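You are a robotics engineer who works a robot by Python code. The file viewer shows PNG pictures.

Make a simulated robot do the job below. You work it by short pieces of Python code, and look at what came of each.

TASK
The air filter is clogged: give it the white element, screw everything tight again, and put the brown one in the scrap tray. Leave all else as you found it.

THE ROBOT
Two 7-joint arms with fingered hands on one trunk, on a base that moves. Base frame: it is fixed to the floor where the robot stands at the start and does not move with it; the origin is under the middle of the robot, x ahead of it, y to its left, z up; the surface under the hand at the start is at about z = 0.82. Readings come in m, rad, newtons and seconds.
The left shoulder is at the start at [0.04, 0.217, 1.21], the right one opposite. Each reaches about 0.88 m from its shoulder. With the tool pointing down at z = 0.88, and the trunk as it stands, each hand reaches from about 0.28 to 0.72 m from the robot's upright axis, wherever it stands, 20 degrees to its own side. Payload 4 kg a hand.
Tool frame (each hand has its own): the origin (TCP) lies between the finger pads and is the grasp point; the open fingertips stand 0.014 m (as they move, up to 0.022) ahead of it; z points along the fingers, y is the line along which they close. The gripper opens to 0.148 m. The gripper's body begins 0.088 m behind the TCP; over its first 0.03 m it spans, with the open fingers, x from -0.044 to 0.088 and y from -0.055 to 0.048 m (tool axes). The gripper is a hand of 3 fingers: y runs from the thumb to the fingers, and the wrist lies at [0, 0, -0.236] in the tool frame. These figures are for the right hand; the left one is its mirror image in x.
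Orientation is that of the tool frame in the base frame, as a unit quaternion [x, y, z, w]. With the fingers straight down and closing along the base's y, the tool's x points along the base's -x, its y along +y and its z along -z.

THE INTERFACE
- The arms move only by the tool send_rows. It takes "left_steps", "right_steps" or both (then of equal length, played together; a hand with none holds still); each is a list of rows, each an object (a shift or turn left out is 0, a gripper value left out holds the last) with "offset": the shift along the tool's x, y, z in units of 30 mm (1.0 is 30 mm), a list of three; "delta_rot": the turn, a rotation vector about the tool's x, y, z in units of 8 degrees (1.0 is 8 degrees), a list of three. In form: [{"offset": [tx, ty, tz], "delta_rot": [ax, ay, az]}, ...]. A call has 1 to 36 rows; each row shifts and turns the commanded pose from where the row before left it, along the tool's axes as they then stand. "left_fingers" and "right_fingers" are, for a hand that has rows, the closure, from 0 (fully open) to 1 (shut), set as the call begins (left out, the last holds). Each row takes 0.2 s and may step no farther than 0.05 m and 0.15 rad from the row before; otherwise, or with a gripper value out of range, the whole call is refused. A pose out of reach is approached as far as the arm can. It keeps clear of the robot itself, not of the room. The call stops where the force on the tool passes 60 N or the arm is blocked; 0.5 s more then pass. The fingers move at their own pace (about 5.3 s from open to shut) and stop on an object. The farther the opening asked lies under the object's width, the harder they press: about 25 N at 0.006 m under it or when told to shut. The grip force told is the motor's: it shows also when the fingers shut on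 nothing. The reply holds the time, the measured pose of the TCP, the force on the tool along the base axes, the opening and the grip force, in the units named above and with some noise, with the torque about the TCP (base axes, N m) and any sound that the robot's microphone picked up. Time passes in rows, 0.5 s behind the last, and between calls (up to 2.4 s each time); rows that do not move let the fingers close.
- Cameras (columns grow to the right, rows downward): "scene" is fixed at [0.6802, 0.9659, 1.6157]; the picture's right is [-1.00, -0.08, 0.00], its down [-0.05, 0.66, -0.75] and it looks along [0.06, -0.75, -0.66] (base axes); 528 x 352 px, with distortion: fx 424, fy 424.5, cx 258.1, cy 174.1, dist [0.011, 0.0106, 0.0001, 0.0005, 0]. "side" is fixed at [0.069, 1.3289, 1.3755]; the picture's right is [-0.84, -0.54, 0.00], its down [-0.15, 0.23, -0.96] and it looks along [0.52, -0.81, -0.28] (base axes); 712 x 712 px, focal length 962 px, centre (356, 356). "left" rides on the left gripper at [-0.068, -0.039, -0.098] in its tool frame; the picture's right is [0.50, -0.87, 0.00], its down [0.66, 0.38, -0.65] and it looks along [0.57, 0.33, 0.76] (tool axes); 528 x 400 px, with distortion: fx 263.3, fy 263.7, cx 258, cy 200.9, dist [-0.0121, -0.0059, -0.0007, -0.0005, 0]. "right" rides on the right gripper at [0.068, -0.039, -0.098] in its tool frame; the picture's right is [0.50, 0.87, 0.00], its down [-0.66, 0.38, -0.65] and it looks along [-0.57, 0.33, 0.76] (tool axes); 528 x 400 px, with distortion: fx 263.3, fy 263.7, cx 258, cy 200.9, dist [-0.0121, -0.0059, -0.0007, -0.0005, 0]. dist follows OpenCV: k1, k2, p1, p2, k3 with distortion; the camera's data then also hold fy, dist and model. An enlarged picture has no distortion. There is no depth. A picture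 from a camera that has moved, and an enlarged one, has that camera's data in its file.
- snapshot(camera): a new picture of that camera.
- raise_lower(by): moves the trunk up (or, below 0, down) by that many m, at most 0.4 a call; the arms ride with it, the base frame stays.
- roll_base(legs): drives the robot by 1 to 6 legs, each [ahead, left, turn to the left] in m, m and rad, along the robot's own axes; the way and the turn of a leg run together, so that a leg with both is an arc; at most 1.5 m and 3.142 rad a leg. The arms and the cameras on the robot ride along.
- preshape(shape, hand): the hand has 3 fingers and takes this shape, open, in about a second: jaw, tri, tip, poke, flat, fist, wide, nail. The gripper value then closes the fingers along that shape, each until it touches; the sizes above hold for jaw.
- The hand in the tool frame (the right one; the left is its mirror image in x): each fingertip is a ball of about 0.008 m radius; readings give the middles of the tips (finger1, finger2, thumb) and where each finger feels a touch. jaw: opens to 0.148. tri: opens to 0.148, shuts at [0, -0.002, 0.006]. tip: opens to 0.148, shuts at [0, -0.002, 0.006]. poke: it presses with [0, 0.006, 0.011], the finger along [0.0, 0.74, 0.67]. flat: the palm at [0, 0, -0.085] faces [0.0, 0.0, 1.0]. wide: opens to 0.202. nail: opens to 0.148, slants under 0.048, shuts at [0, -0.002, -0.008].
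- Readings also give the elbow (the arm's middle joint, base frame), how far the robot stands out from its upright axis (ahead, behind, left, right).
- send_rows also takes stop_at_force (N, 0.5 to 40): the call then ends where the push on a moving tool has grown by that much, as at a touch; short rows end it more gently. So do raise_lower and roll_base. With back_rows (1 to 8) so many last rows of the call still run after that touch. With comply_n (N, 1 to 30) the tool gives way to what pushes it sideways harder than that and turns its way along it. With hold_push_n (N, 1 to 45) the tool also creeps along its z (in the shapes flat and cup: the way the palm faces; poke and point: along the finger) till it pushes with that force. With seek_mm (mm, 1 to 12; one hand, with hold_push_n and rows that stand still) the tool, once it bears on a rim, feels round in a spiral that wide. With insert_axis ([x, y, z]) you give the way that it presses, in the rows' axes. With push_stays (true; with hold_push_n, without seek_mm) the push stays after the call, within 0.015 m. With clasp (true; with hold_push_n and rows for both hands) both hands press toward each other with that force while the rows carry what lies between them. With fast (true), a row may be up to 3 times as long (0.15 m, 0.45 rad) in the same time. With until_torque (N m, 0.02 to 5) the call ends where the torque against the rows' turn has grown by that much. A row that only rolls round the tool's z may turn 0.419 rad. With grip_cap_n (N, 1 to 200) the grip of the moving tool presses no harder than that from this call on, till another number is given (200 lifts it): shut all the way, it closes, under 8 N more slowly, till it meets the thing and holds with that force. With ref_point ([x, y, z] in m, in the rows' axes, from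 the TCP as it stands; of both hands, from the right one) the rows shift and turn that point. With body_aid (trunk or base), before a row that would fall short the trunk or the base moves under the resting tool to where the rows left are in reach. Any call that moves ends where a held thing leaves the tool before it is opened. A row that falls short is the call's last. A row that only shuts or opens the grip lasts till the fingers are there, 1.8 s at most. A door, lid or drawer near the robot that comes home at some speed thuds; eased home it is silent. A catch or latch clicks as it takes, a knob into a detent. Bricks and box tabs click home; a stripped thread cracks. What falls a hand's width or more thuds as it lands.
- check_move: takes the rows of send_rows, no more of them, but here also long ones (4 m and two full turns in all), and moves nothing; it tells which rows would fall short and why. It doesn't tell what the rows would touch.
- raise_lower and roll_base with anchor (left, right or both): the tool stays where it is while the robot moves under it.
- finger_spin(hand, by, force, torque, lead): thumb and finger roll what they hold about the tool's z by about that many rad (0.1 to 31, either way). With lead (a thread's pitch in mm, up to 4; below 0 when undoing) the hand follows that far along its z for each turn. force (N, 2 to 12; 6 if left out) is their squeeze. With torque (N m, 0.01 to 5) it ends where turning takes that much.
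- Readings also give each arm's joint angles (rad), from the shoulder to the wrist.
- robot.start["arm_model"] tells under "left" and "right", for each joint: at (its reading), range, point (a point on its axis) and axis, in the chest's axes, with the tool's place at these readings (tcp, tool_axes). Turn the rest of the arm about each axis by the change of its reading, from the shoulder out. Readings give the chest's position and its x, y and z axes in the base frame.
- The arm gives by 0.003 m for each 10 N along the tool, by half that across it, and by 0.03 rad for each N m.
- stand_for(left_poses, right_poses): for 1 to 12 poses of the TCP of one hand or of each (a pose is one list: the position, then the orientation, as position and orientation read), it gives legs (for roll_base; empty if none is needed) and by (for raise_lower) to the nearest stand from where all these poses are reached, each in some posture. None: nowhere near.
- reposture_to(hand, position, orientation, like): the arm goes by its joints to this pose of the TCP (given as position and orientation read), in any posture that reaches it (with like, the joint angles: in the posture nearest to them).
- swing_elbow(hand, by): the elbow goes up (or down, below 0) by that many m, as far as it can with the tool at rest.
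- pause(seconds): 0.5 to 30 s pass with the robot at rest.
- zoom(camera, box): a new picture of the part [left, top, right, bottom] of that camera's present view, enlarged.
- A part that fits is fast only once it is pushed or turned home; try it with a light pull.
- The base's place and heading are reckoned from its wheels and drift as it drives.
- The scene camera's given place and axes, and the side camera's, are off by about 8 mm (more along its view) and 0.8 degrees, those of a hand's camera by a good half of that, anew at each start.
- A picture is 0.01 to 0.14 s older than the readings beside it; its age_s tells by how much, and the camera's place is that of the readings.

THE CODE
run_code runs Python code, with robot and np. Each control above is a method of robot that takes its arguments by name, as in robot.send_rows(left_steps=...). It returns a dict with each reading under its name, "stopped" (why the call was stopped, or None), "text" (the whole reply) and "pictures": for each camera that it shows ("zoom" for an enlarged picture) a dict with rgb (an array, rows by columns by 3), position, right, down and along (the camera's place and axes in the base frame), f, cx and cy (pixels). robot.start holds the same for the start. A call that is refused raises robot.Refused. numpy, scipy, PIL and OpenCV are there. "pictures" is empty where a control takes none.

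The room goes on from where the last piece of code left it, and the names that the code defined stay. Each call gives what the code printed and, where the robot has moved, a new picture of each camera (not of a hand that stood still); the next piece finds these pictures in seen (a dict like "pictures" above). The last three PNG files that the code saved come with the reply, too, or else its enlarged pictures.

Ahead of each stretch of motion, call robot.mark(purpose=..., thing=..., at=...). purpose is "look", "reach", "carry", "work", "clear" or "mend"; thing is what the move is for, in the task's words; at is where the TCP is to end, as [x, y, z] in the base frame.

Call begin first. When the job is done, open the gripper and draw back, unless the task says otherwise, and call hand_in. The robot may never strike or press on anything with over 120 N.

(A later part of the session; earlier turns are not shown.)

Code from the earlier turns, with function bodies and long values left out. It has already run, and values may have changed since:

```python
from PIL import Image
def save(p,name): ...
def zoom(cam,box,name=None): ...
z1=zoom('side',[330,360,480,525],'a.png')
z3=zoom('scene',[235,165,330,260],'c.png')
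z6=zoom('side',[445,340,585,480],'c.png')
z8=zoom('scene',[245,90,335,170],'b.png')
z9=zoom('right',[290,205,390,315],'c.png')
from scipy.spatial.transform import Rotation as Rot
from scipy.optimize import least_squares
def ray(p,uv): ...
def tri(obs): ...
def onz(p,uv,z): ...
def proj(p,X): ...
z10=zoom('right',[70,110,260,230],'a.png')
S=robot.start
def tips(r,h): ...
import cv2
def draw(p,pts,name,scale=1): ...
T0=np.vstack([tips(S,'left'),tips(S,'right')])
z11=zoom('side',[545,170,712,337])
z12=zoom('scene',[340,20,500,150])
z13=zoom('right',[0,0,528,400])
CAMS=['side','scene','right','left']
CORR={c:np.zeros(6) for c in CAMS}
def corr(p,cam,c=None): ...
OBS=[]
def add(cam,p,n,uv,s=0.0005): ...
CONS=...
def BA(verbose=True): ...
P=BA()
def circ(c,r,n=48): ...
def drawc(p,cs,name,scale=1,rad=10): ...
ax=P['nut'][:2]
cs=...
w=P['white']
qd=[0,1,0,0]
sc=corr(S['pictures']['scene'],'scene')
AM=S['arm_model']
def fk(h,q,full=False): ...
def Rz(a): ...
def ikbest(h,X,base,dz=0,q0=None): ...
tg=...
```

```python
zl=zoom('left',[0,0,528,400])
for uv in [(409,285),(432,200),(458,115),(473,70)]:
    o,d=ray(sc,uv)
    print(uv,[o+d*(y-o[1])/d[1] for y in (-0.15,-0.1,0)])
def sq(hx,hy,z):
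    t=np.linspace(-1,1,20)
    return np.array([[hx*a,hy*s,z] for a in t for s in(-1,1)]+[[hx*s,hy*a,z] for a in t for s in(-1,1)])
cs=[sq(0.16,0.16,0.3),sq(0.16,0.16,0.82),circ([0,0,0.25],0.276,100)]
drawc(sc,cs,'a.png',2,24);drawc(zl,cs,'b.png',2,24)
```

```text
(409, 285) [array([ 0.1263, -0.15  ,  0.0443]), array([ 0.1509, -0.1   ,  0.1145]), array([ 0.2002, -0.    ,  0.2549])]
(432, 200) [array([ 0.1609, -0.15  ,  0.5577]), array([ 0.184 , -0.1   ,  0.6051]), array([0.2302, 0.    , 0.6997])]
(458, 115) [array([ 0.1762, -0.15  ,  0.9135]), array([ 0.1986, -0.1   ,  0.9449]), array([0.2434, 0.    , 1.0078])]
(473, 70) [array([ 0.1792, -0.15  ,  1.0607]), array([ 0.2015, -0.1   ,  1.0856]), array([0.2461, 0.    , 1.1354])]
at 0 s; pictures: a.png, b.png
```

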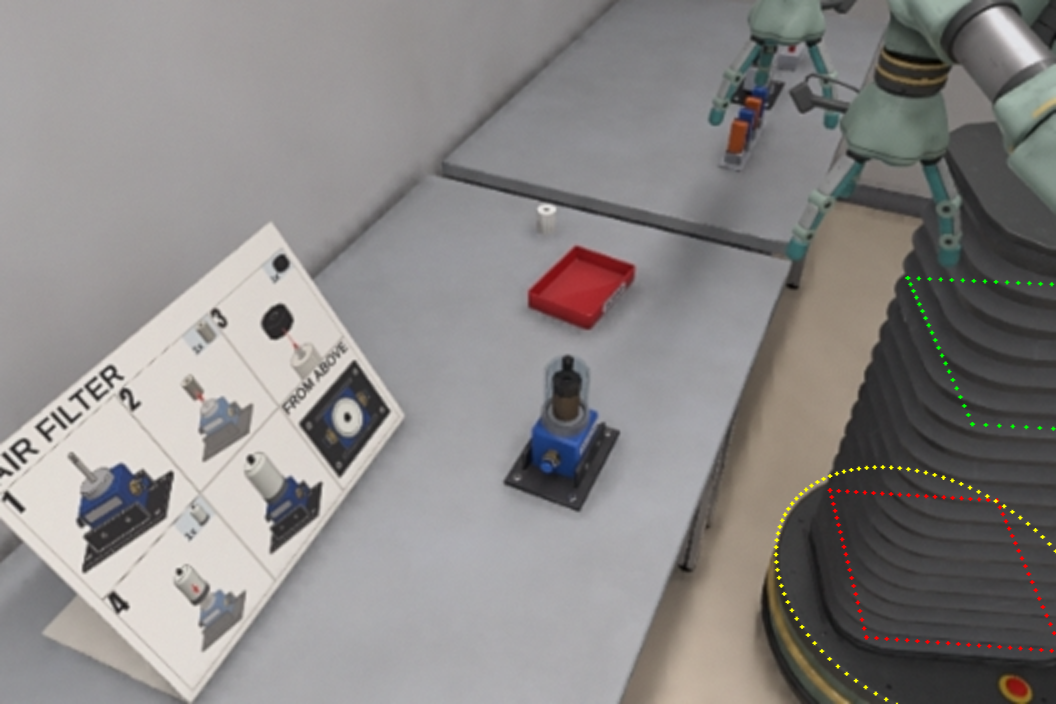

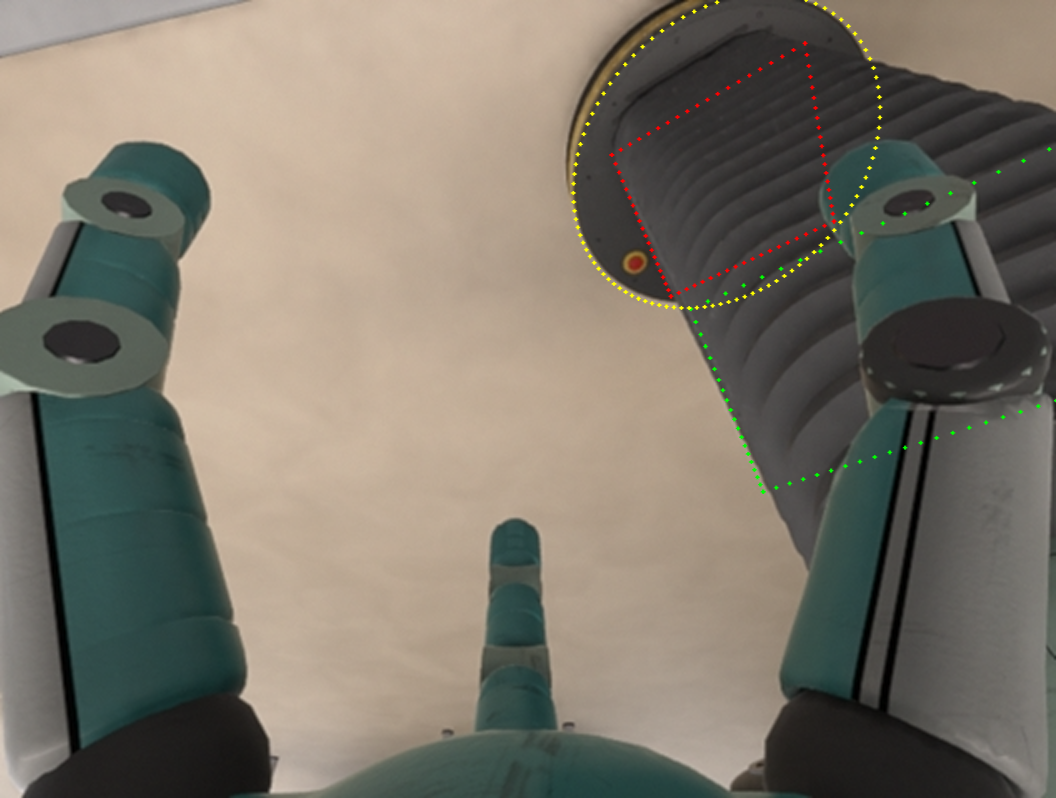

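```python
robot.mark(purpose='reach',thing='air filter bowl',at=[0.595,0.422,1.148])
r=robot.roll_base(legs=[[0.2,0.2,0.0]])
print(r['text'])
LAST=r
```

```text
clock: 2.8
left_position: [0.5939, 0.4249, 1.149]
left_orientation: [-0.007, 1.0, -0.001, -0.001]
left_ft_force: [-0.7, -0.2, 0.5]
left_wrist_torque: [-0.01, -0.02, 0.0]
left_finger_gap: 0.1478
left_gripper_force: 0.0
left_shape: jaw
left_fingertips: [[-0.0711, 0.0408, 0.0059], [0.0717, 0.0406, 0.0063], [0.0001, -0.0817, 0.0063]]
left_joint angles: [1.929, 0.843, -1.422, 2.056, -1.986, 2.283, -1.115]
left_elbow: [0.4836, 0.6738, 1.3083]
right_position: [0.6446, 0.1083, 1.1327]
right_orientation: [-0.004, 1.0, 0.0, -0.001]
right_ft_force: [-0.2, 0.2, 0.1]
right_wrist_torque: [-0.02, 0.0, 0.0]
right_finger_gap: 0.1479
right_gripper_force: 0.0
right_shape: jaw
right_fingertips: [[0.0707, 0.0405, 0.006], [-0.0711, 0.0413, 0.0065], [0.0004, -0.0825, 0.0056]]
right_joint angles: [1.876, 0.478, -1.457, 1.829, -1.995, 2.162, 2.213]
right_elbow: [0.5696, -0.1581, 1.3129]
trunk travel left (down, up): [-0.381, 0.125]
robot x, y, heading: [0.201, 0.1998, 0.009]
stands out: [0.525, 0.276, 0.537, 0.42]
chest position: [0.2073, 0.2002, 1.2102]
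chest axes: [[0.9999, 0.0104, -0.0038], [-0.0104, 0.9999, -0.0002], [0.0038, 0.0002, 1.0]]
at 3 s; pictures: scene, right, left, side
```

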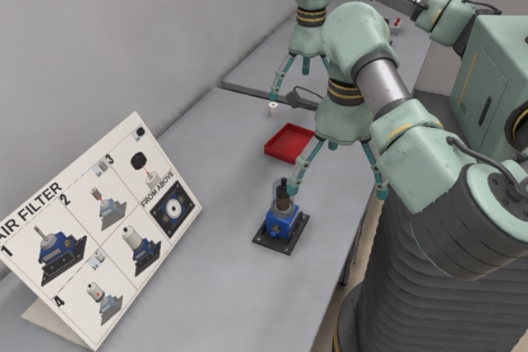

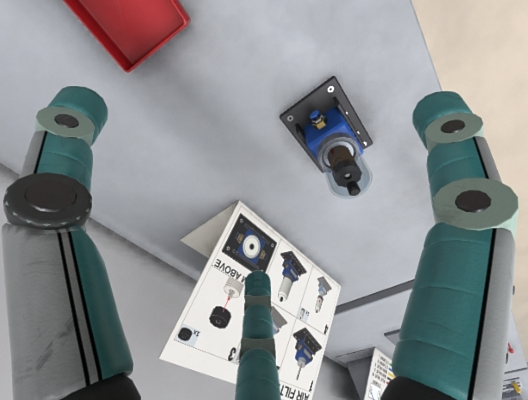

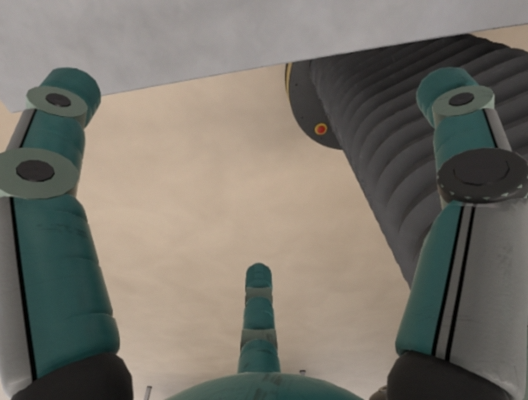

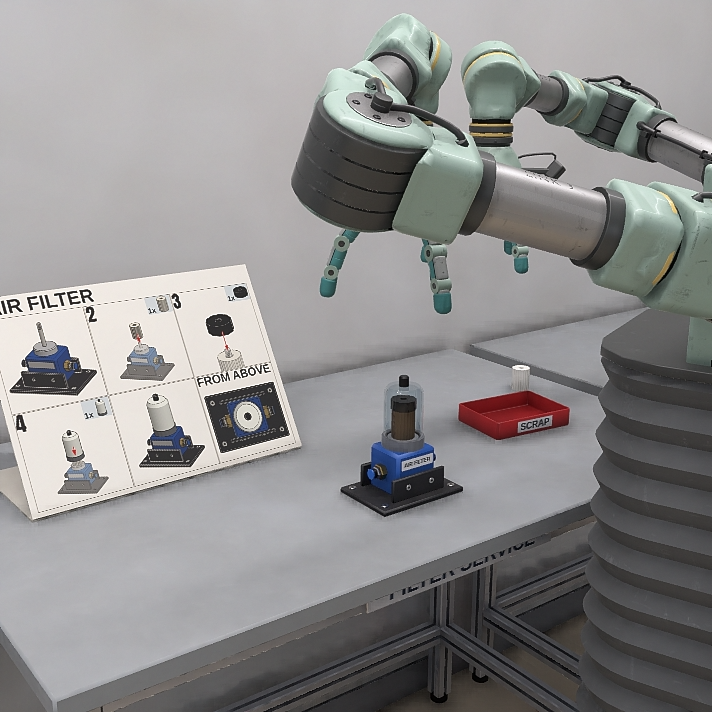

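```python
r=robot.snapshot(camera='right');print(r['text'])
T1=np.vstack([tips(LAST,'left'),tips(LAST,'right')])
y1=zoom('right',[260,70,400,205]); draw(corr(y1,'right'),[P[k] for k in('knob','nut','s1','s2','s3')],'a.png',2)
y2=zoom('side',[305,215,545,335]); draw(corr(y2,'side'),T1,'b.png',1.5)
y3=zoom('scene',[260,40,400,210]); draw(corr(y3,'scene'),T1,'c.png',2)
print([proj(corr(y1,'right'),P[k])*2 for k in('knob','nut','s1','s2','s3')])
print([proj(corr(y2,'side'),X)*1.5 for X in T1])
print([proj(corr(y3,'scene'),X)*2 for X in T1])
print(y2['position'],y2['along'],y1['position'],y1['right'])
```

```text
taken
[array([650.2726, 706.6157]), array([612.3451, 617.8886]), array([491.4725, 565.0563]), array([712.9534, 432.7027]), array([516.8496, 106.2472])]
[array([103.0411, 604.8324]), array([617.5421, 677.4051]), array([588.0804, 552.1332]), array([962.5103, 502.1399]), array([541.7464, 457.4549]), array([912.9234, 418.7766])]
[array([382.0625, 632.6111]), array([752.7815, 648.721 ]), array([545.4759, 448.5941]), array([564.2286, 250.0321]), array([295.818 , 242.8347]), array([428.5406, 134.7602])]
[0.069  1.3289 1.3755] [ 0.5229 -0.8062 -0.2767] [0.5788 0.0693 1.2327] [-0.5079  0.8614  0.0013]
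at 3 s; pictures: a.png, b.png, c.png
```

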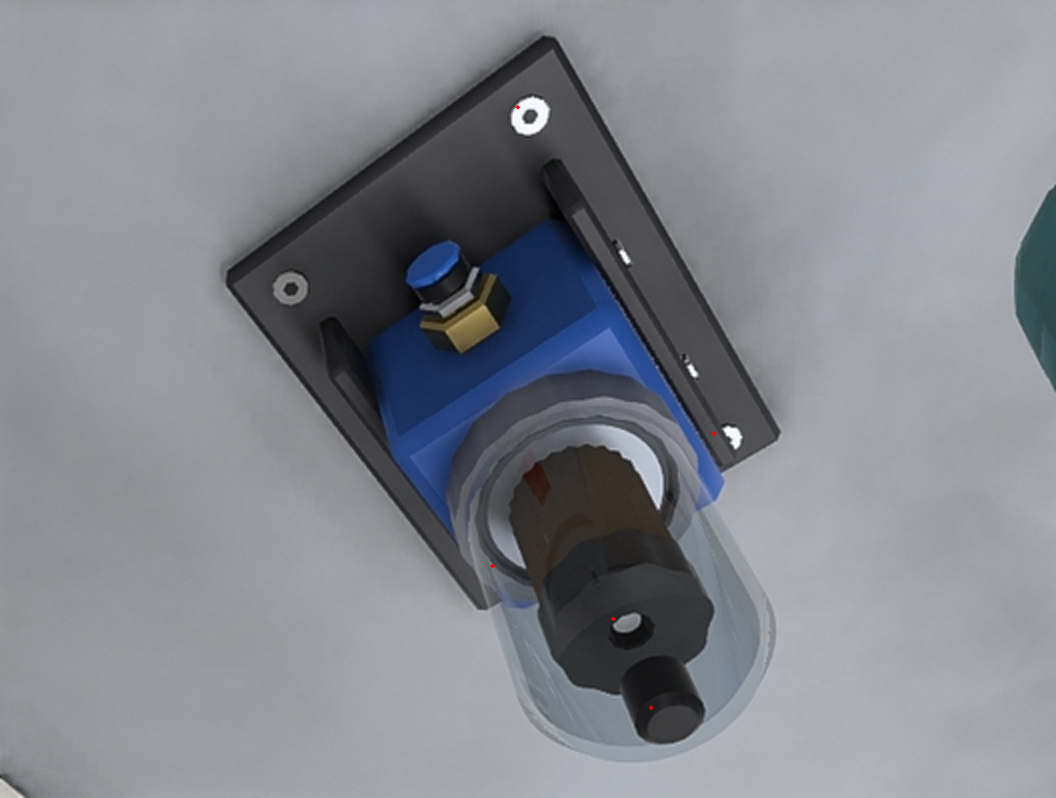

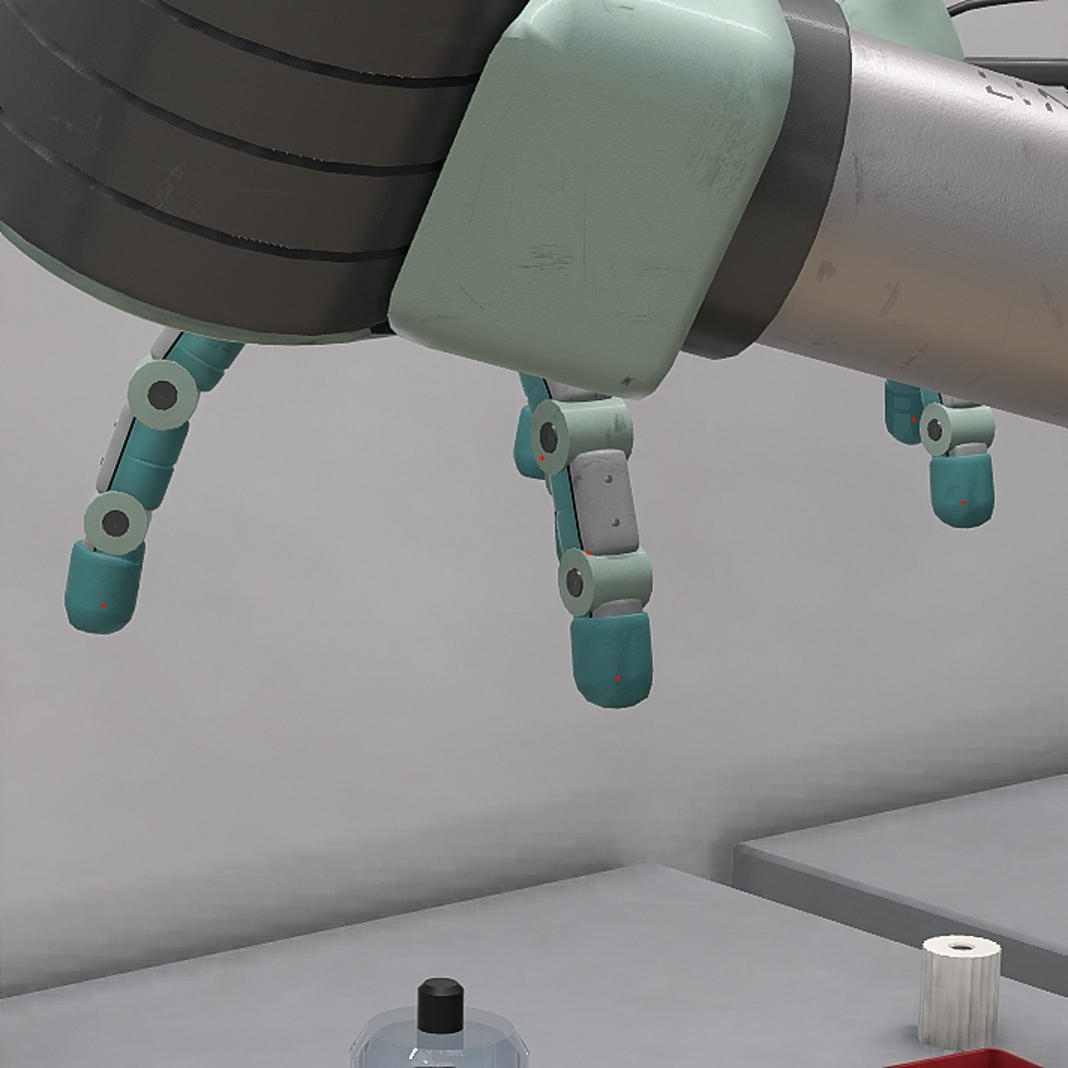

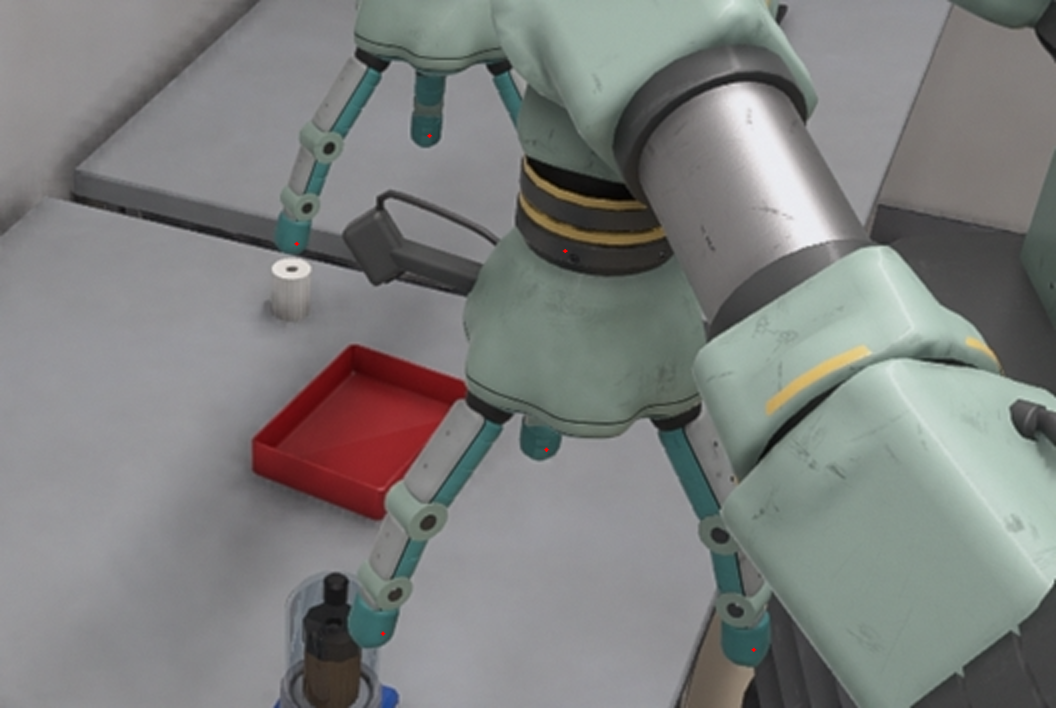

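```python
NOLD=len(OBS)
for n,uv in [('knob',(672,721)),('nut',(632,628)),('s2',(728,436)),('s3',(530,116)),('s4',(290,288))]: add('right',y1,n,(np.array(uv)+.5)/2-.5)
add('right',z9,'s4',(160,111))
for i,uv in [(0,(100,603)),(1,(612,675)),(3,(963,502)),(5,(911,420))]: add('side',y2,T1[i],np.array(uv)/1.5,0.001)
for i,uv in [(0,(372,627)),(1,(746,646)),(2,(540,443)),(4,(291,239)),(5,(426,134))]: add('scene',y3,T1[i],np.array(uv)/2,0.001)
CONS.append(lambda P:(P['s1']+P['s3']-P['s2']-P['s4'])/0.0003)
def BA(verbose=True):
    names=sorted({o[2] for o in OBS if isinstance(o[2],str)})
    x0=[CORR[c] for c in CAMS]
    for n in names:
        oo=[(corr(o[1],o[0]),o[3]) for o in OBS if isinstance(o[2],str) and o[2]==n]
        x0.append(tri(oo)[0] if len(oo)>1 else onz(oo[0][0],oo[0][1],0.85))
    x0=np.concatenate(x0+[np.zeros(3)])
    def f(x):
        C={c:x[6*i:6*i+6] for i,c in enumerate(CAMS)}
        P={n:x[24+3*i:27+3*i] for i,n in enumerate(names)}
        Rd=Rz(x[-1]);td=np.r_[x[-3:-1],0]
        r=[]
        for k,(cam,p,n,uv,s) in enumerate(OBS):
            q=corr(p,cam,C[cam]);X=P[n] if isinstance(n,str) else n
            if k<NOLD:
                if not isinstance(n,str): X=Rd@X+td
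                if cam in('left','right'): X=Rd.T@(X-td)
            z=(X-q['position'])@q['along']
            r.append((proj(q,X)-uv)*z/q['f']/s)
        for c in CAMS:
            k=1 if c in('side','scene') else 0.55
            r.append(C[c]/(k*np.array([.006,.006,.01,.01,.01,.01])))
        for g in CONS: r.append(g(P))
        r.append(x[-3:]/[.005,.005,.008])
        return np.concatenate(r)
    s=least_squares(f,x0,x_scale=0.001)
    cov=np.linalg.pinv(s.jac.T@s.jac);sd=np.sqrt(np.diag(cov))
    for i,c in enumerate(CAMS): CORR[c]=s.x[6*i:6*i+6]
    P={n:s.x[24+3*i:27+3*i] for i,n in enumerate(names)}
    if verbose:
        print('cost',s.cost,'n',len(s.fun),'drift',s.x[-3:])
        for c in CAMS: print(c,CORR[c])
        for i,n in enumerate(names): print(n,P[n],sd[24+3*i:27+3*i])
        for i,o in enumerate(OBS):
            if np.abs(s.fun[2*i:2*i+2]).max()>2: print('  big',i,o[0],o[2],s.fun[2*i:2*i+2])
    return P
P=BA()
RD=np.diag([-1.,1,-1])
def Rdown(yaw): return Rz(yaw)@RD
def pose(h,r=None):
    r=LAST if r is None else r
    return np.array(r[h+'_position'],float),Rot.from_quat(r[h+'_orientation']).as_matrix()
def yawof(R): M=R@RD; return np.arctan2(M[1,0]-M[0,1],M[0,0]+M[1,1])
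def rows_from(poses):
    out=[]
    for (p0,R0),(p1,R1) in zip(poses[:-1],poses[1:]):
        out.append({'offset':(R0.T@(p1-p0)/0.03).tolist(),'delta_rot':(Rot.from_matrix(R0.T@R1).as_rotvec()/np.radians(8)).tolist()})
    return out
def path(h,pts,dyaw=0.0,n=None,start=None,step=0.04,ease=0.5):
    # flowing path through the corners in pts (rounded), ending upright with the yaw changed by dyaw
    p0,R0=pose(h) if start is None else start
    Q=np.array([p0]+[np.array(p,float) for p in pts])
    if len(Q)>2:
        W=[Q[0]]
        for a,b,c in zip(Q[:-2],Q[1:-1],Q[2:]):
            la,lc=np.linalg.norm(a-b),np.linalg.norm(c-b)
            A=b+(a-b)/la*min(0.04,la*0.45);C=b+(c-b)/lc*min(0.04,lc*0.45)
            W+=[(1-t)**2*A+2*t*(1-t)*b+t*t*C for t in np.linspace(0,1,12)]
        Q=np.array(W+[Q[-1]])
    L=np.r_[0,np.cumsum(np.linalg.norm(np.diff(Q,axis=0),axis=1))]
    if n is None: n=int(max(2,np.ceil(L[-1]*(1+ease)/step),np.ceil(abs(dyaw)*(1+ease)/0.14)))
    t=np.linspace(0,1,n+1);s=t-ease*np.sin(2*np.pi*t)/(2*np.pi)
    y0=yawof(R0);e=Rot.from_matrix(R0@Rdown(y0).T).as_rotvec()
    ps=[(np.array([np.interp(k*L[-1],L,Q[:,i]) for i in range(3)]),Rot.from_rotvec(e*(1-k)).as_matrix()@Rdown(y0+dyaw*k)) for k in s]
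    return rows_from(ps)
def show(r,h):
    p,R=pose(h,r)
    print('t',r['clock'],'stopped',r['stopped'],'| pos',p,'yaw %.3f'%yawof(R),'z',R[:,2])
    skip='right_' if h=='left' else 'left_'
    print('\n'.join('   '+l for l in r['text'].split('\n') if not l.startswith((skip,'clock','trunk','robot x','stands','chest axes',h+'_pos',h+'_ori',h+'_elbow'))))
def send(**k):
    global LAST
    r=robot.send_rows(**k);LAST=r
    for h in('left','right'):
        if h+'_steps' in k: show(r,h)
    return r
B=(0.207,0.2,0.01)
for h,X in [('left',(0.685,0.26,0.945)),('left',(0.70,0.42,0.875)),('right',(0.685,0.26,0.935)),('right',(0.736,-0.255,0.855)),('right',(0.67,-0.08,0.86))]:
    q,e,m=ikbest(h,X,B);p,R,pts=fk(h,q,True);print(h,X,q,e,'yaw at j7=0',yawof(R),'elbow',pts[3])
print(LAST['left_position'],LAST['left_orientation'])
```

```text
cost 25.243897172359755 n 151 drift [-0.0004  0.0014 -0.0004]
side [ 0.0038  0.0029  0.0103 -0.0026 -0.0022 -0.0034]
scene [ 0.0061  0.0058 -0.0059  0.0123 -0.0105 -0.0014]
right [-0.0021 -0.0054 -0.0042 -0.0029  0.0061 -0.0113]
left [-0. -0.  0. -0. -0.  0.]
knob [0.6826 0.2643 0.9881] [0.0006 0.001  0.0008]
nut [0.6826 0.2645 0.9567] [0.0006 0.001  0.0009]
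s1 [0.7364 0.3059 0.8307] [0.001  0.0012 0.0011]
s2 [0.6682 0.3317 0.8308] [0.0009 0.0012 0.0011]
s3 [0.6289 0.2227 0.8306] [0.0008 0.0012 0.0011]
s4 [0.6972 0.1969 0.8304] [0.0009 0.0012 0.0011]
t1 [ 0.7505 -0.037   0.8494] [0.0014 0.0018 0.0013]
t2 [0.6572 0.0123 0.8494] [0.0012 0.0017 0.0013]
t3 [ 0.59   -0.1176  0.8494] [0.0013 0.0019 0.0013]
t4 [ 0.684  -0.1657  0.8494] [0.0014 0.0019 0.0013]
white [ 0.7361 -0.2526  0.8598] [0.0012 0.0021 0.0015]
left (0.685, 0.26, 0.945) [ 1.6141  0.3576 -1.7361  1.7056 -2.0638  1.7004  0.    ] 8.746551894089905e-06 yaw at j7=0 0.7463599700167745 elbow [0.387  0.3159 0.0131]
left (0.7, 0.42, 0.875) [ 1.4956  0.7024 -1.7894  1.7138 -2.1274  1.5694  0.    ] 8.746551858710797e-06 yaw at j7=0 1.0049319657544733 elbow [ 0.3312  0.4294 -0.0263]
right (0.685, 0.26, 0.935) [ 1.5481  0.0657 -1.6756  1.4601 -2.1229  1.7635  0.    ] 9.003209935058246e-06 yaw at j7=0 2.420932823352858 elbow [ 0.401  -0.2114 -0.009 ]
right (0.736, -0.255, 0.855) [ 1.3915  0.9785 -1.6855  1.2452 -2.0332  1.5397  0.    ] 9.00321174324148e-06 yaw at j7=0 1.3933178944854139 elbow [ 0.2593 -0.5036 -0.0425]
right (0.67, -0.08, 0.86) [ 1.4646  0.8975 -1.8039  1.827  -2.1643  1.5303  0.    ] 9.003211534889624e-06 yaw at j7=0 2.0809748925137166 elbow [ 0.2833 -0.4846 -0.0317]
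[0.5939, 0.4249, 1.149] [-0.007, 1.0, -0.001, -0.001]
at 3 s; pictures: none, as the robot has not moved
```

```python
AX=P['nut'][:2].copy()
L=path('left',[[*AX,1.10],[*AX,1.025]],-1.75,n=20)
Rr=path('right',[[0.63,0.01,1.04]],0.35,n=12)+[{}]*8
print(robot.check_move(left_steps=L,right_steps=Rr)['text'])
robot.mark(purpose='reach',thing='air filter bowl',at=[*AX,0.95])
r=robot.preshape(shape='tri',hand='left');LAST=r;show(r,'left')
L=path('left',[[*AX,1.10],[*AX,1.025]],-1.75,n=20)
r=send(left_steps=L,right_steps=Rr,left_fingers=0.45)
```

```text
every row is in reach
left fingertips at the last pose, as now bent (base frame): [[0.71, 0.187, 1.02], [0.734, 0.327, 1.019], [0.601, 0.277, 1.019]]
right fingertips at the last pose, as now bent (base frame): [[0.55, 0.024, 1.036], [0.682, 0.074, 1.036], [0.659, -0.066, 1.036]]
t 3.7 stopped None | pos [0.5953 0.4249 1.1485] yaw 0.014 z [-0.004 -0.002 -1.   ]
   left_ft_force: [-0.2, -0.1, 0.5]
   left_wrist_torque: [0.02, -0.05, -0.01]
   left_finger_gap: 0.1478
   left_gripper_force: 0.0
   left_shape: tri
   left_fingertips: [[-0.0711, 0.0408, 0.0059], [0.0717, 0.0406, 0.0063], [0.0001, -0.0817, 0.0063]]
   left_joint angles: [1.929, 0.841, -1.424, 2.056, -1.986, 2.283, -1.115]
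   chest position: [0.2087, 0.2003, 1.2097]
t 9.0 stopped None | pos [0.6816 0.2638 1.0264] yaw -1.739 z [-0.0026  0.0031 -1.    ]
   left_ft_force: [-0.4, 0.1, -0.3]
   left_wrist_torque: [0.0, -0.03, 0.01]
   left_finger_gap: 0.0811
   left_gripper_force: 0.1
   left_shape: tri
   left_fingertips: [[-0.0424, 0.0246, 0.0054], [0.0409, 0.0235, 0.0063], [0.0004, -0.0491, 0.0063]]
   left_joint angles: [1.763, 0.38, -1.663, 1.749, -1.984, 1.84, -2.546]
   left joints allow a turn about the tool's z of: [0.524, -6.109]
   right joints allow a turn about the tool's z of: [1.745, -4.887]
   chest position: [0.2087, 0.1991, 1.2095]
t 9.0 stopped None | pos [0.6315 0.0092 1.0426] yaw 0.356 z [-0.0023  0.0016 -1.    ]
   right_ft_force: [1.0, -0.4, 0.4]
   right_wrist_torque: [0.03, -0.03, 0.0]
   right_finger_gap: 0.1479
   right_gripper_force: 0.0
   right_shape: jaw
   right_fingertips: [[0.0707, 0.0405, 0.006], [-0.0711, 0.0413, 0.0065], [0.0004, -0.0825, 0.0056]]
   right_joint angles: [1.747, 0.778, -1.56, 2.063, -2.056, 1.991, 1.859]
   left joints allow a turn about the tool's z of: [0.524, -6.109]
   right joints allow a turn about the tool's z of: [1.745, -4.887]
   chest position: [0.2087, 0.1991, 1.2095]
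at 9 s; pictures: scene, right, left, side
```

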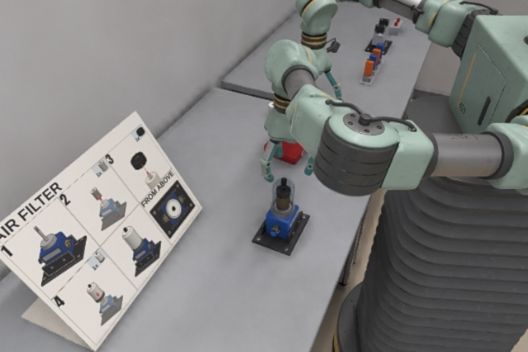

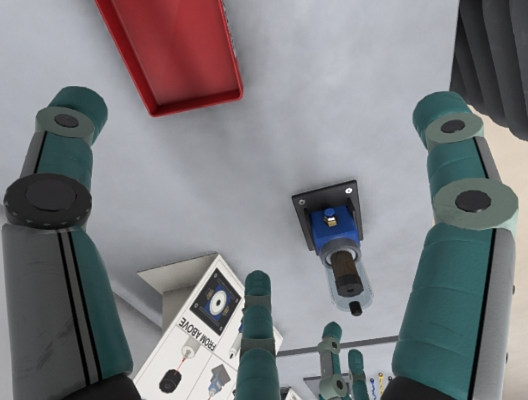

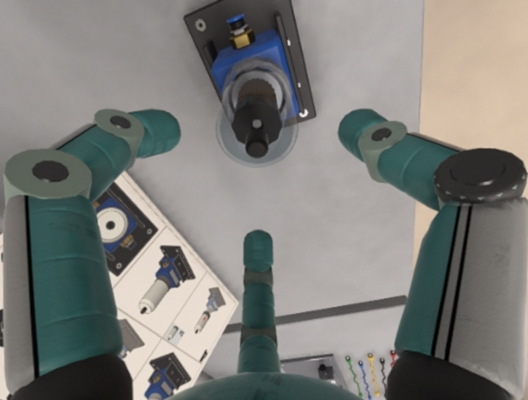

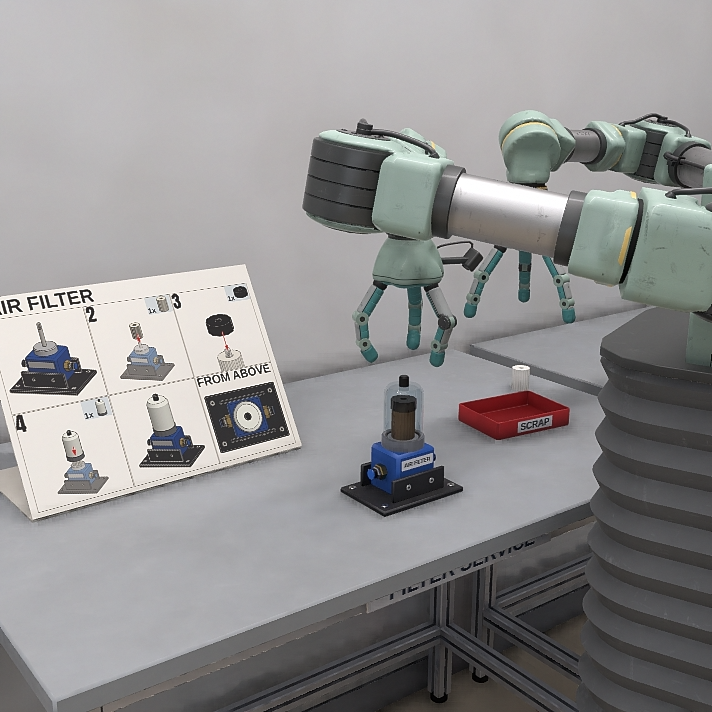

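```python
T2=np.vstack([tips(LAST,'left'),tips(LAST,'right')])
K=('knob','nut','s1','s2','s3','s4')
x1=zoom('left',[170,0,340,175]); draw(corr(x1,'left'),[P[k] for k in K],'a.png',2)
x2=zoom('side',[330,300,480,450]); draw(corr(x2,'side'),T2,'b.png',1.5)
x3=zoom('right',[270,170,400,350]); draw(corr(x3,'right'),[P[k] for k in K]+list(T2[:3]),'c.png',2)
print([proj(corr(x1,'left'),P[k])*2 for k in K])
print([proj(corr(x2,'side'),X)*1.5 for X in T2[:3]])
print([proj(corr(x3,'right'),P[k])*2 for k in K])
```

```text
[array([540.0233, 699.5663]), array([540.6854, 592.9637]), array([484.2674, 613.046 ]), array([751.8841, 527.6928]), array([615.8438, -14.5712]), array([279.4092, 129.4832])]
[array([578.9237, 304.682 ]), array([292.548 , 397.5004]), array([742.5338, 428.3639])]
[array([625.2943, 634.1521]), array([595.4029, 531.1516]), array([440.1502, 339.916 ]), array([619.242 , 304.2914]), array([587.4611,  93.2652]), array([378.097 , 142.7608])]
at 9 s; pictures: a.png, b.png, c.png
```

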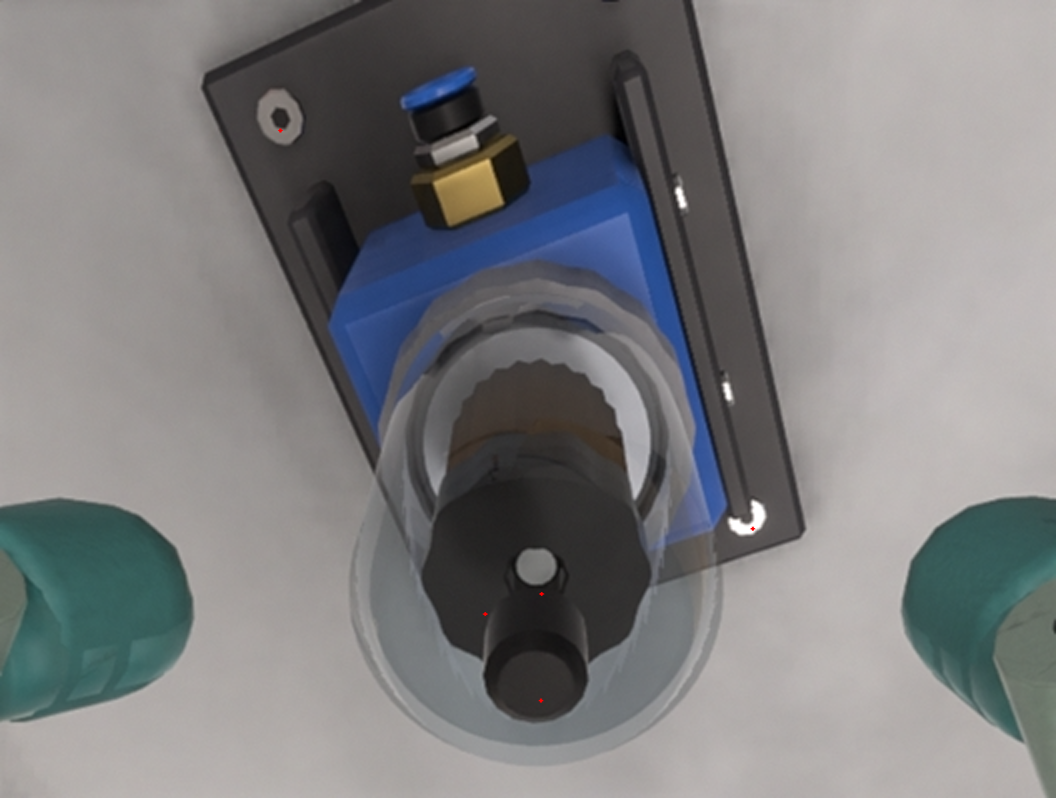

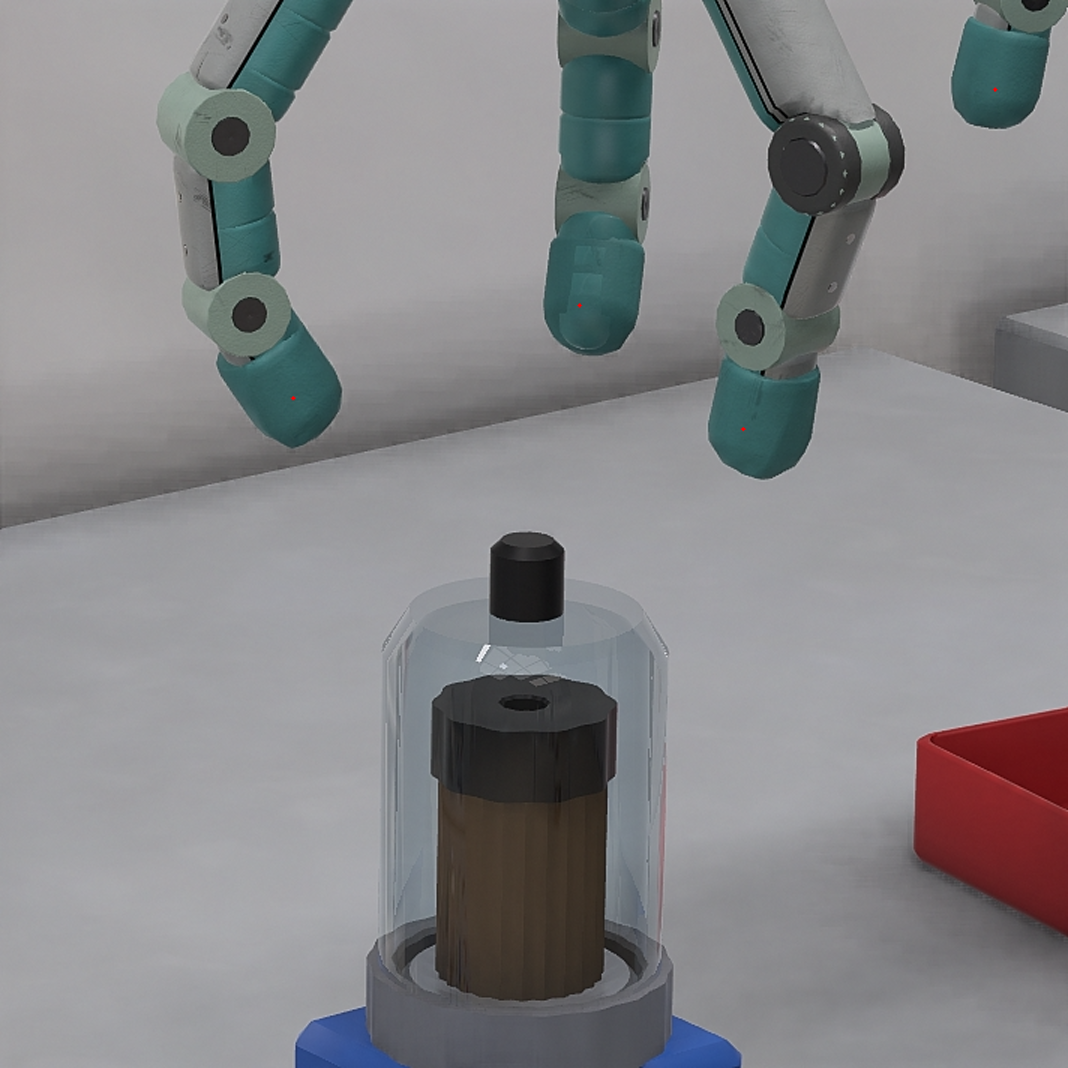

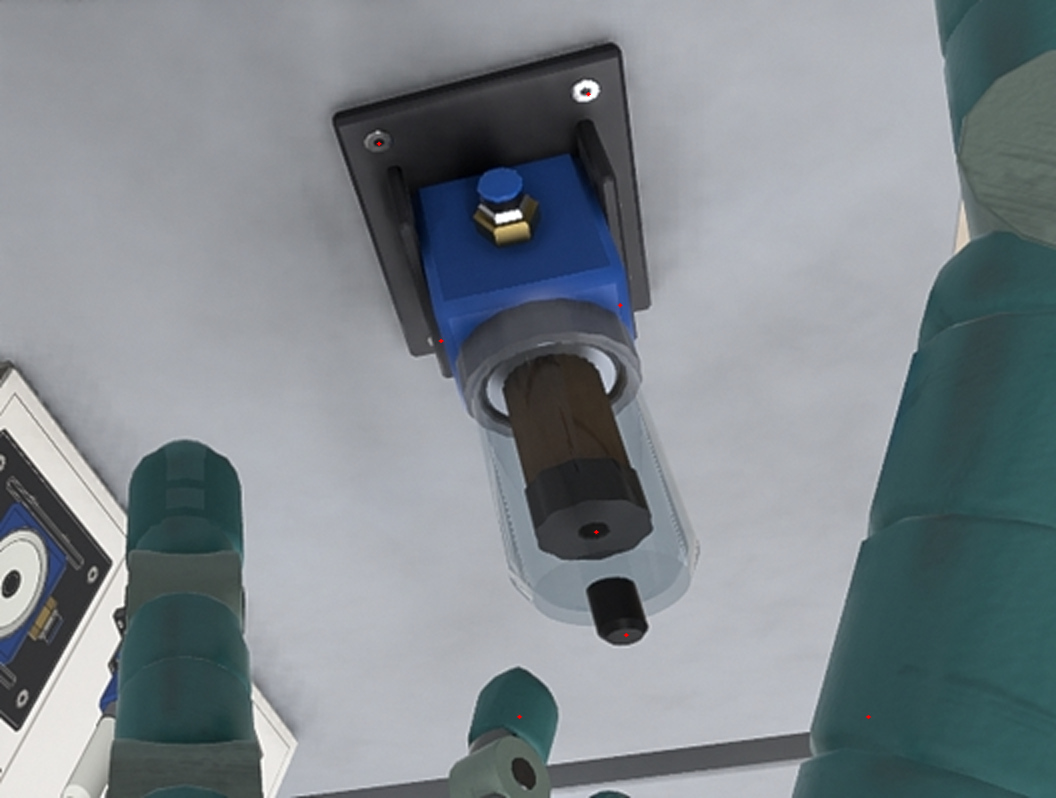

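```python
for n,uv in [('knob',(535,688)),('nut',(536,579)),('s2',(746,516)),('s4',(280,117))]: add('left',x1,n,(np.array(uv)+.5)/2-.5)
for n,uv in [('knob',(626,635)),('nut',(594,530)),('s3',(585,91)),('s4',(377,141))]: add('right',x3,n,(np.array(uv)+.5)/2-.5)
for i,uv in [(0,(590,310)),(1,(296,400)),(2,(757,432))]: add('side',x2,T2[i],np.array(uv)/1.5,0.001)
P=BA()
AX=P['nut'][:2].copy()
r=send(left_steps=path('left',[[*AX,0.945]],-0.3,n=7),left_fingers=0.52)
r=send(left_steps=[{}]*7,left_fingers=1.0)
def centre(h,r=None):
    r=LAST if r is None else r
    t=np.array(r[h+'_fingertips']);A=np.c_[2*t[:,:2],np.ones(3)];s=np.linalg.solve(A,(t[:,:2]**2).sum(1))
    c=np.r_[s[:2],t[:,2].mean()];p,R=pose(h,r)
    return c,np.sqrt(s[2]+s[0]**2+s[1]**2),p+R@c
print(centre('left'))
zoom('side',[330,340,480,490],'a.png');
```

```text
cost 34.50762587636462 n 173 drift [-0.0003  0.0017 -0.0005]
side [ 0.0044  0.0038  0.0082 -0.0016 -0.0034 -0.0022]
scene [ 0.0074  0.0056 -0.0075  0.0123 -0.0127  0.0007]
right [-0.002  -0.0043 -0.0041 -0.0021  0.0042 -0.0126]
left [ 0.0001  0.0019 -0.0019 -0.0067  0.0007 -0.0032]
knob [0.6835 0.2644 0.9883] [0.0005 0.0008 0.0006]
nut [0.6835 0.2645 0.9566] [0.0005 0.0008 0.0006]
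s1 [0.7377 0.3058 0.8302] [0.0008 0.001  0.0007]
s2 [0.6694 0.3315 0.8303] [0.0007 0.0009 0.0008]
s3 [0.63   0.2225 0.8301] [0.0006 0.0009 0.0007]
s4 [0.6984 0.1968 0.8299] [0.0007 0.0009 0.0008]
t1 [ 0.7519 -0.0372  0.8495] [0.0013 0.0015 0.001 ]
t2 [0.6584 0.0123 0.8494] [0.0012 0.0015 0.001 ]
t3 [ 0.5912 -0.1176  0.8494] [0.0012 0.0016 0.001 ]
t4 [ 0.6854 -0.166   0.8495] [0.0013 0.0016 0.001 ]
white [ 0.7375 -0.253   0.86  ] [0.0011 0.0017 0.0012]
t 11.0 stopped None | pos [0.6842 0.2644 0.9466] yaw -2.039 z [ 0.0079  0.0025 -1.    ]
   left_ft_force: [0.7, 0.9, 0.0]
   left_wrist_torque: [-0.02, 0.02, 0.03]
   left_finger_gap: 0.0696
   left_gripper_force: 0.1
   left_shape: tri
   left_fingertips: [[-0.0384, 0.0212, 0.0063], [0.0381, 0.0217, 0.0052], [0.0003, -0.0432, 0.0062]]
   left_joint angles: [1.644, 0.375, -1.759, 1.754, -2.053, 1.676, -2.754]
   left joints allow a turn about the tool's z of: [0.175, -6.283]
   chest position: [0.2088, 0.1991, 1.2095]
t 13.5 stopped None | pos [0.6826 0.2652 0.9446] yaw -2.039 z [ 0.0045  0.0004 -1.    ]
   left_ft_force: [-1.9, 1.1, 0.0]
   left_mean force: [-1.16, 0.75, 0.4]
   left_wrist_torque: [0.02, 0.04, -0.04]
   left_finger_gap: 0.0479
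   left_gripper_force: 25.0
   left_shape: tri
   left_fingertips: [[-0.0273, 0.0155, 0.0055], [0.0262, 0.0161, 0.0049], [-0.0005, -0.0315, 0.0054]]
   left_touch: [[-0.0231, 0.013, 0.0058], [0.0226, 0.0139, 0.0045], [0.0, -0.0268, 0.006]]
   left_joint angles: [1.642, 0.375, -1.759, 1.754, -2.053, 1.676, -2.754]
   left joints allow a turn about the tool's z of: [0.175, -6.283]
   chest position: [0.2087, 0.1994, 1.2095]
(array([-0.0004, -0.0003,  0.0053]), np.float64(0.03121547358622107), array([0.6822, 0.265 , 0.9393]))
at 14 s; pictures: scene, left, side, a.png
```

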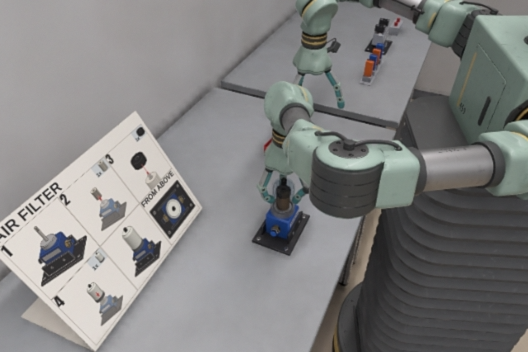

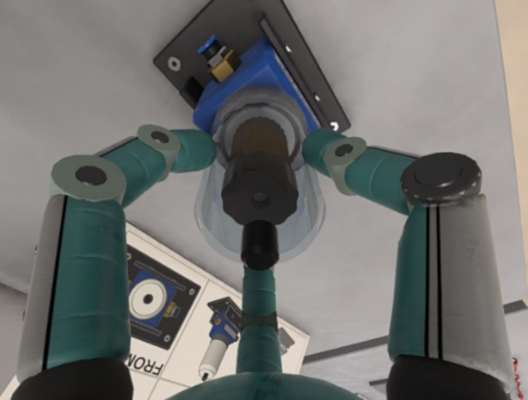

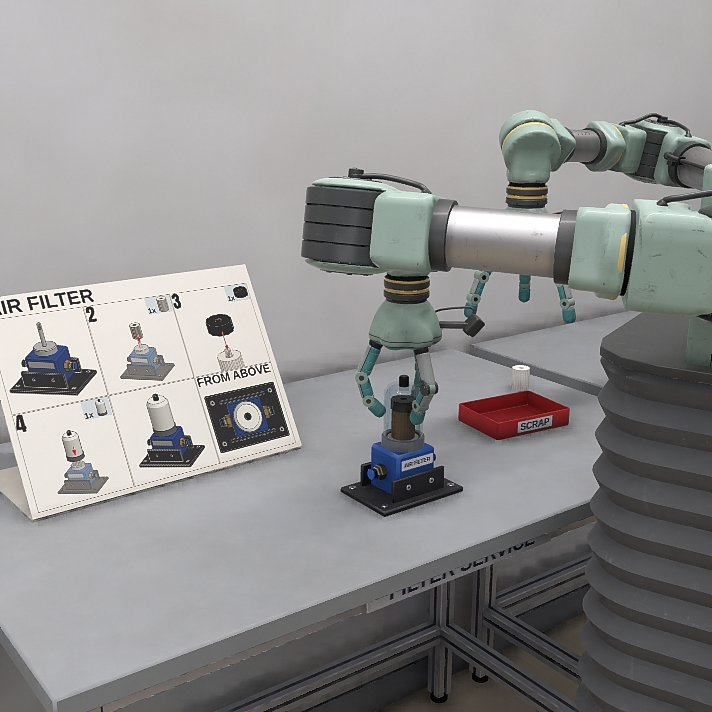

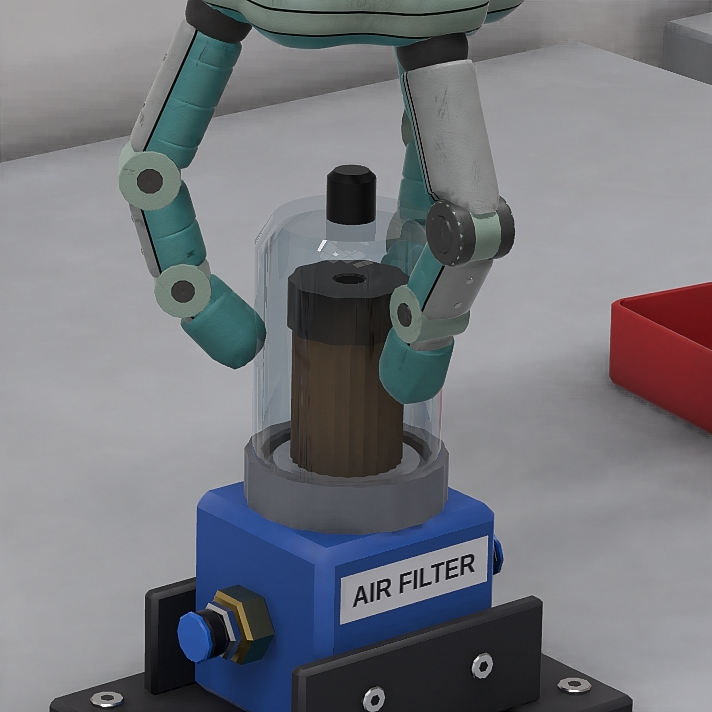

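```python
BOX=[345,345,463,463]
ref_side=zoom('side',BOX,'a.png')
ref_left=zoom('left',[170,70,350,290])
ref_right=zoom('right',[295,225,395,325])
U=np.radians(8)
def spin(total,n,dz=0.0):  # total: rad about tool z; dz: m along tool z
    return [{'delta_rot':[0,0,total/n/U],'offset':[0,0,dz/n/0.03]} for _ in range(n)]
def brief(r,h):
    p,R=pose(h,r)
    extra=[l for l in r['text'].split('\n') if not l.startswith(('left','right','clock','trunk','robot x','stands','chest'))]
    print('t',r['clock'],p,'yaw %.3f'%yawof(R),'F',r.get(h+'_mean force',r[h+'_ft_force']),'T',r[h+'_wrist_torque'],'gap',r[h+'_finger_gap'],r[h+'_gripper_force'],'j7',r[h+'_joint angles'][6],r['stopped'],extra)
def sendb(**k):
    global LAST
    r=robot.send_rows(**k);LAST=r
    for h in('left','right'):
        if h+'_steps' in k: brief(r,h)
    return r
robot.mark(purpose='work',thing='air filter bowl (unscrew)',at=[*AX,0.95])
for k in range(4):
    r=sendb(left_steps=spin(-0.06,1))
    if r['stopped'] or (k>0 and abs(r['left_wrist_torque'][2])<0.12): break
show(r,'left')
zoom('side',BOX,'b.png');
```

```text
t 14.4 [0.684  0.2643 0.9442] yaw -1.984 F [-1.2, 2.3, 0.4] T [-0.01, 0.06, -0.19] gap 0.048 25.4 j7 -2.705 None []
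t 15.2 [0.6842 0.2646 0.9442] yaw -1.933 F [-0.8, 2.2, 0.0] T [-0.04, 0.03, -0.33] gap 0.0477 25.1 j7 -2.66 None []
t 16.0 [0.6841 0.2645 0.9443] yaw -1.875 F [0.4, 2.7, -0.1] T [-0.03, 0.01, -0.36] gap 0.0476 25.5 j7 -2.615 None []
t 16.8 [0.684  0.2641 0.9443] yaw -1.809 F [-0.5, 1.5, 0.3] T [0.03, 0.03, -0.3] gap 0.0476 25.0 j7 -2.546 None []
t 16.8 stopped None | pos [0.684  0.2641 0.9443] yaw -1.809 z [ 0.004  -0.0019 -1.    ]
   left_ft_force: [-0.5, 1.5, 0.3]
   left_wrist_torque: [0.03, 0.03, -0.3]
   left_finger_gap: 0.0476
   left_gripper_force: 25.0
   left_shape: tri
   left_fingertips: [[-0.0274, 0.0166, 0.0062], [0.0271, 0.0149, 0.0056], [-0.0005, -0.0315, 0.0054]]
   left_touch: [[-0.024, 0.0133, 0.0057], [0.0227, 0.0129, 0.0048], [-0.0015, -0.0268, 0.0058]]
   left_joint angles: [1.613, 0.382, -1.714, 1.756, -2.094, 1.724, -2.546]
   left joints allow a turn about the tool's z of: [0.524, -5.934]
   chest position: [0.208, 0.1986, 1.2077]
at 17 s; pictures: scene, left, side, a.png, b.png
```

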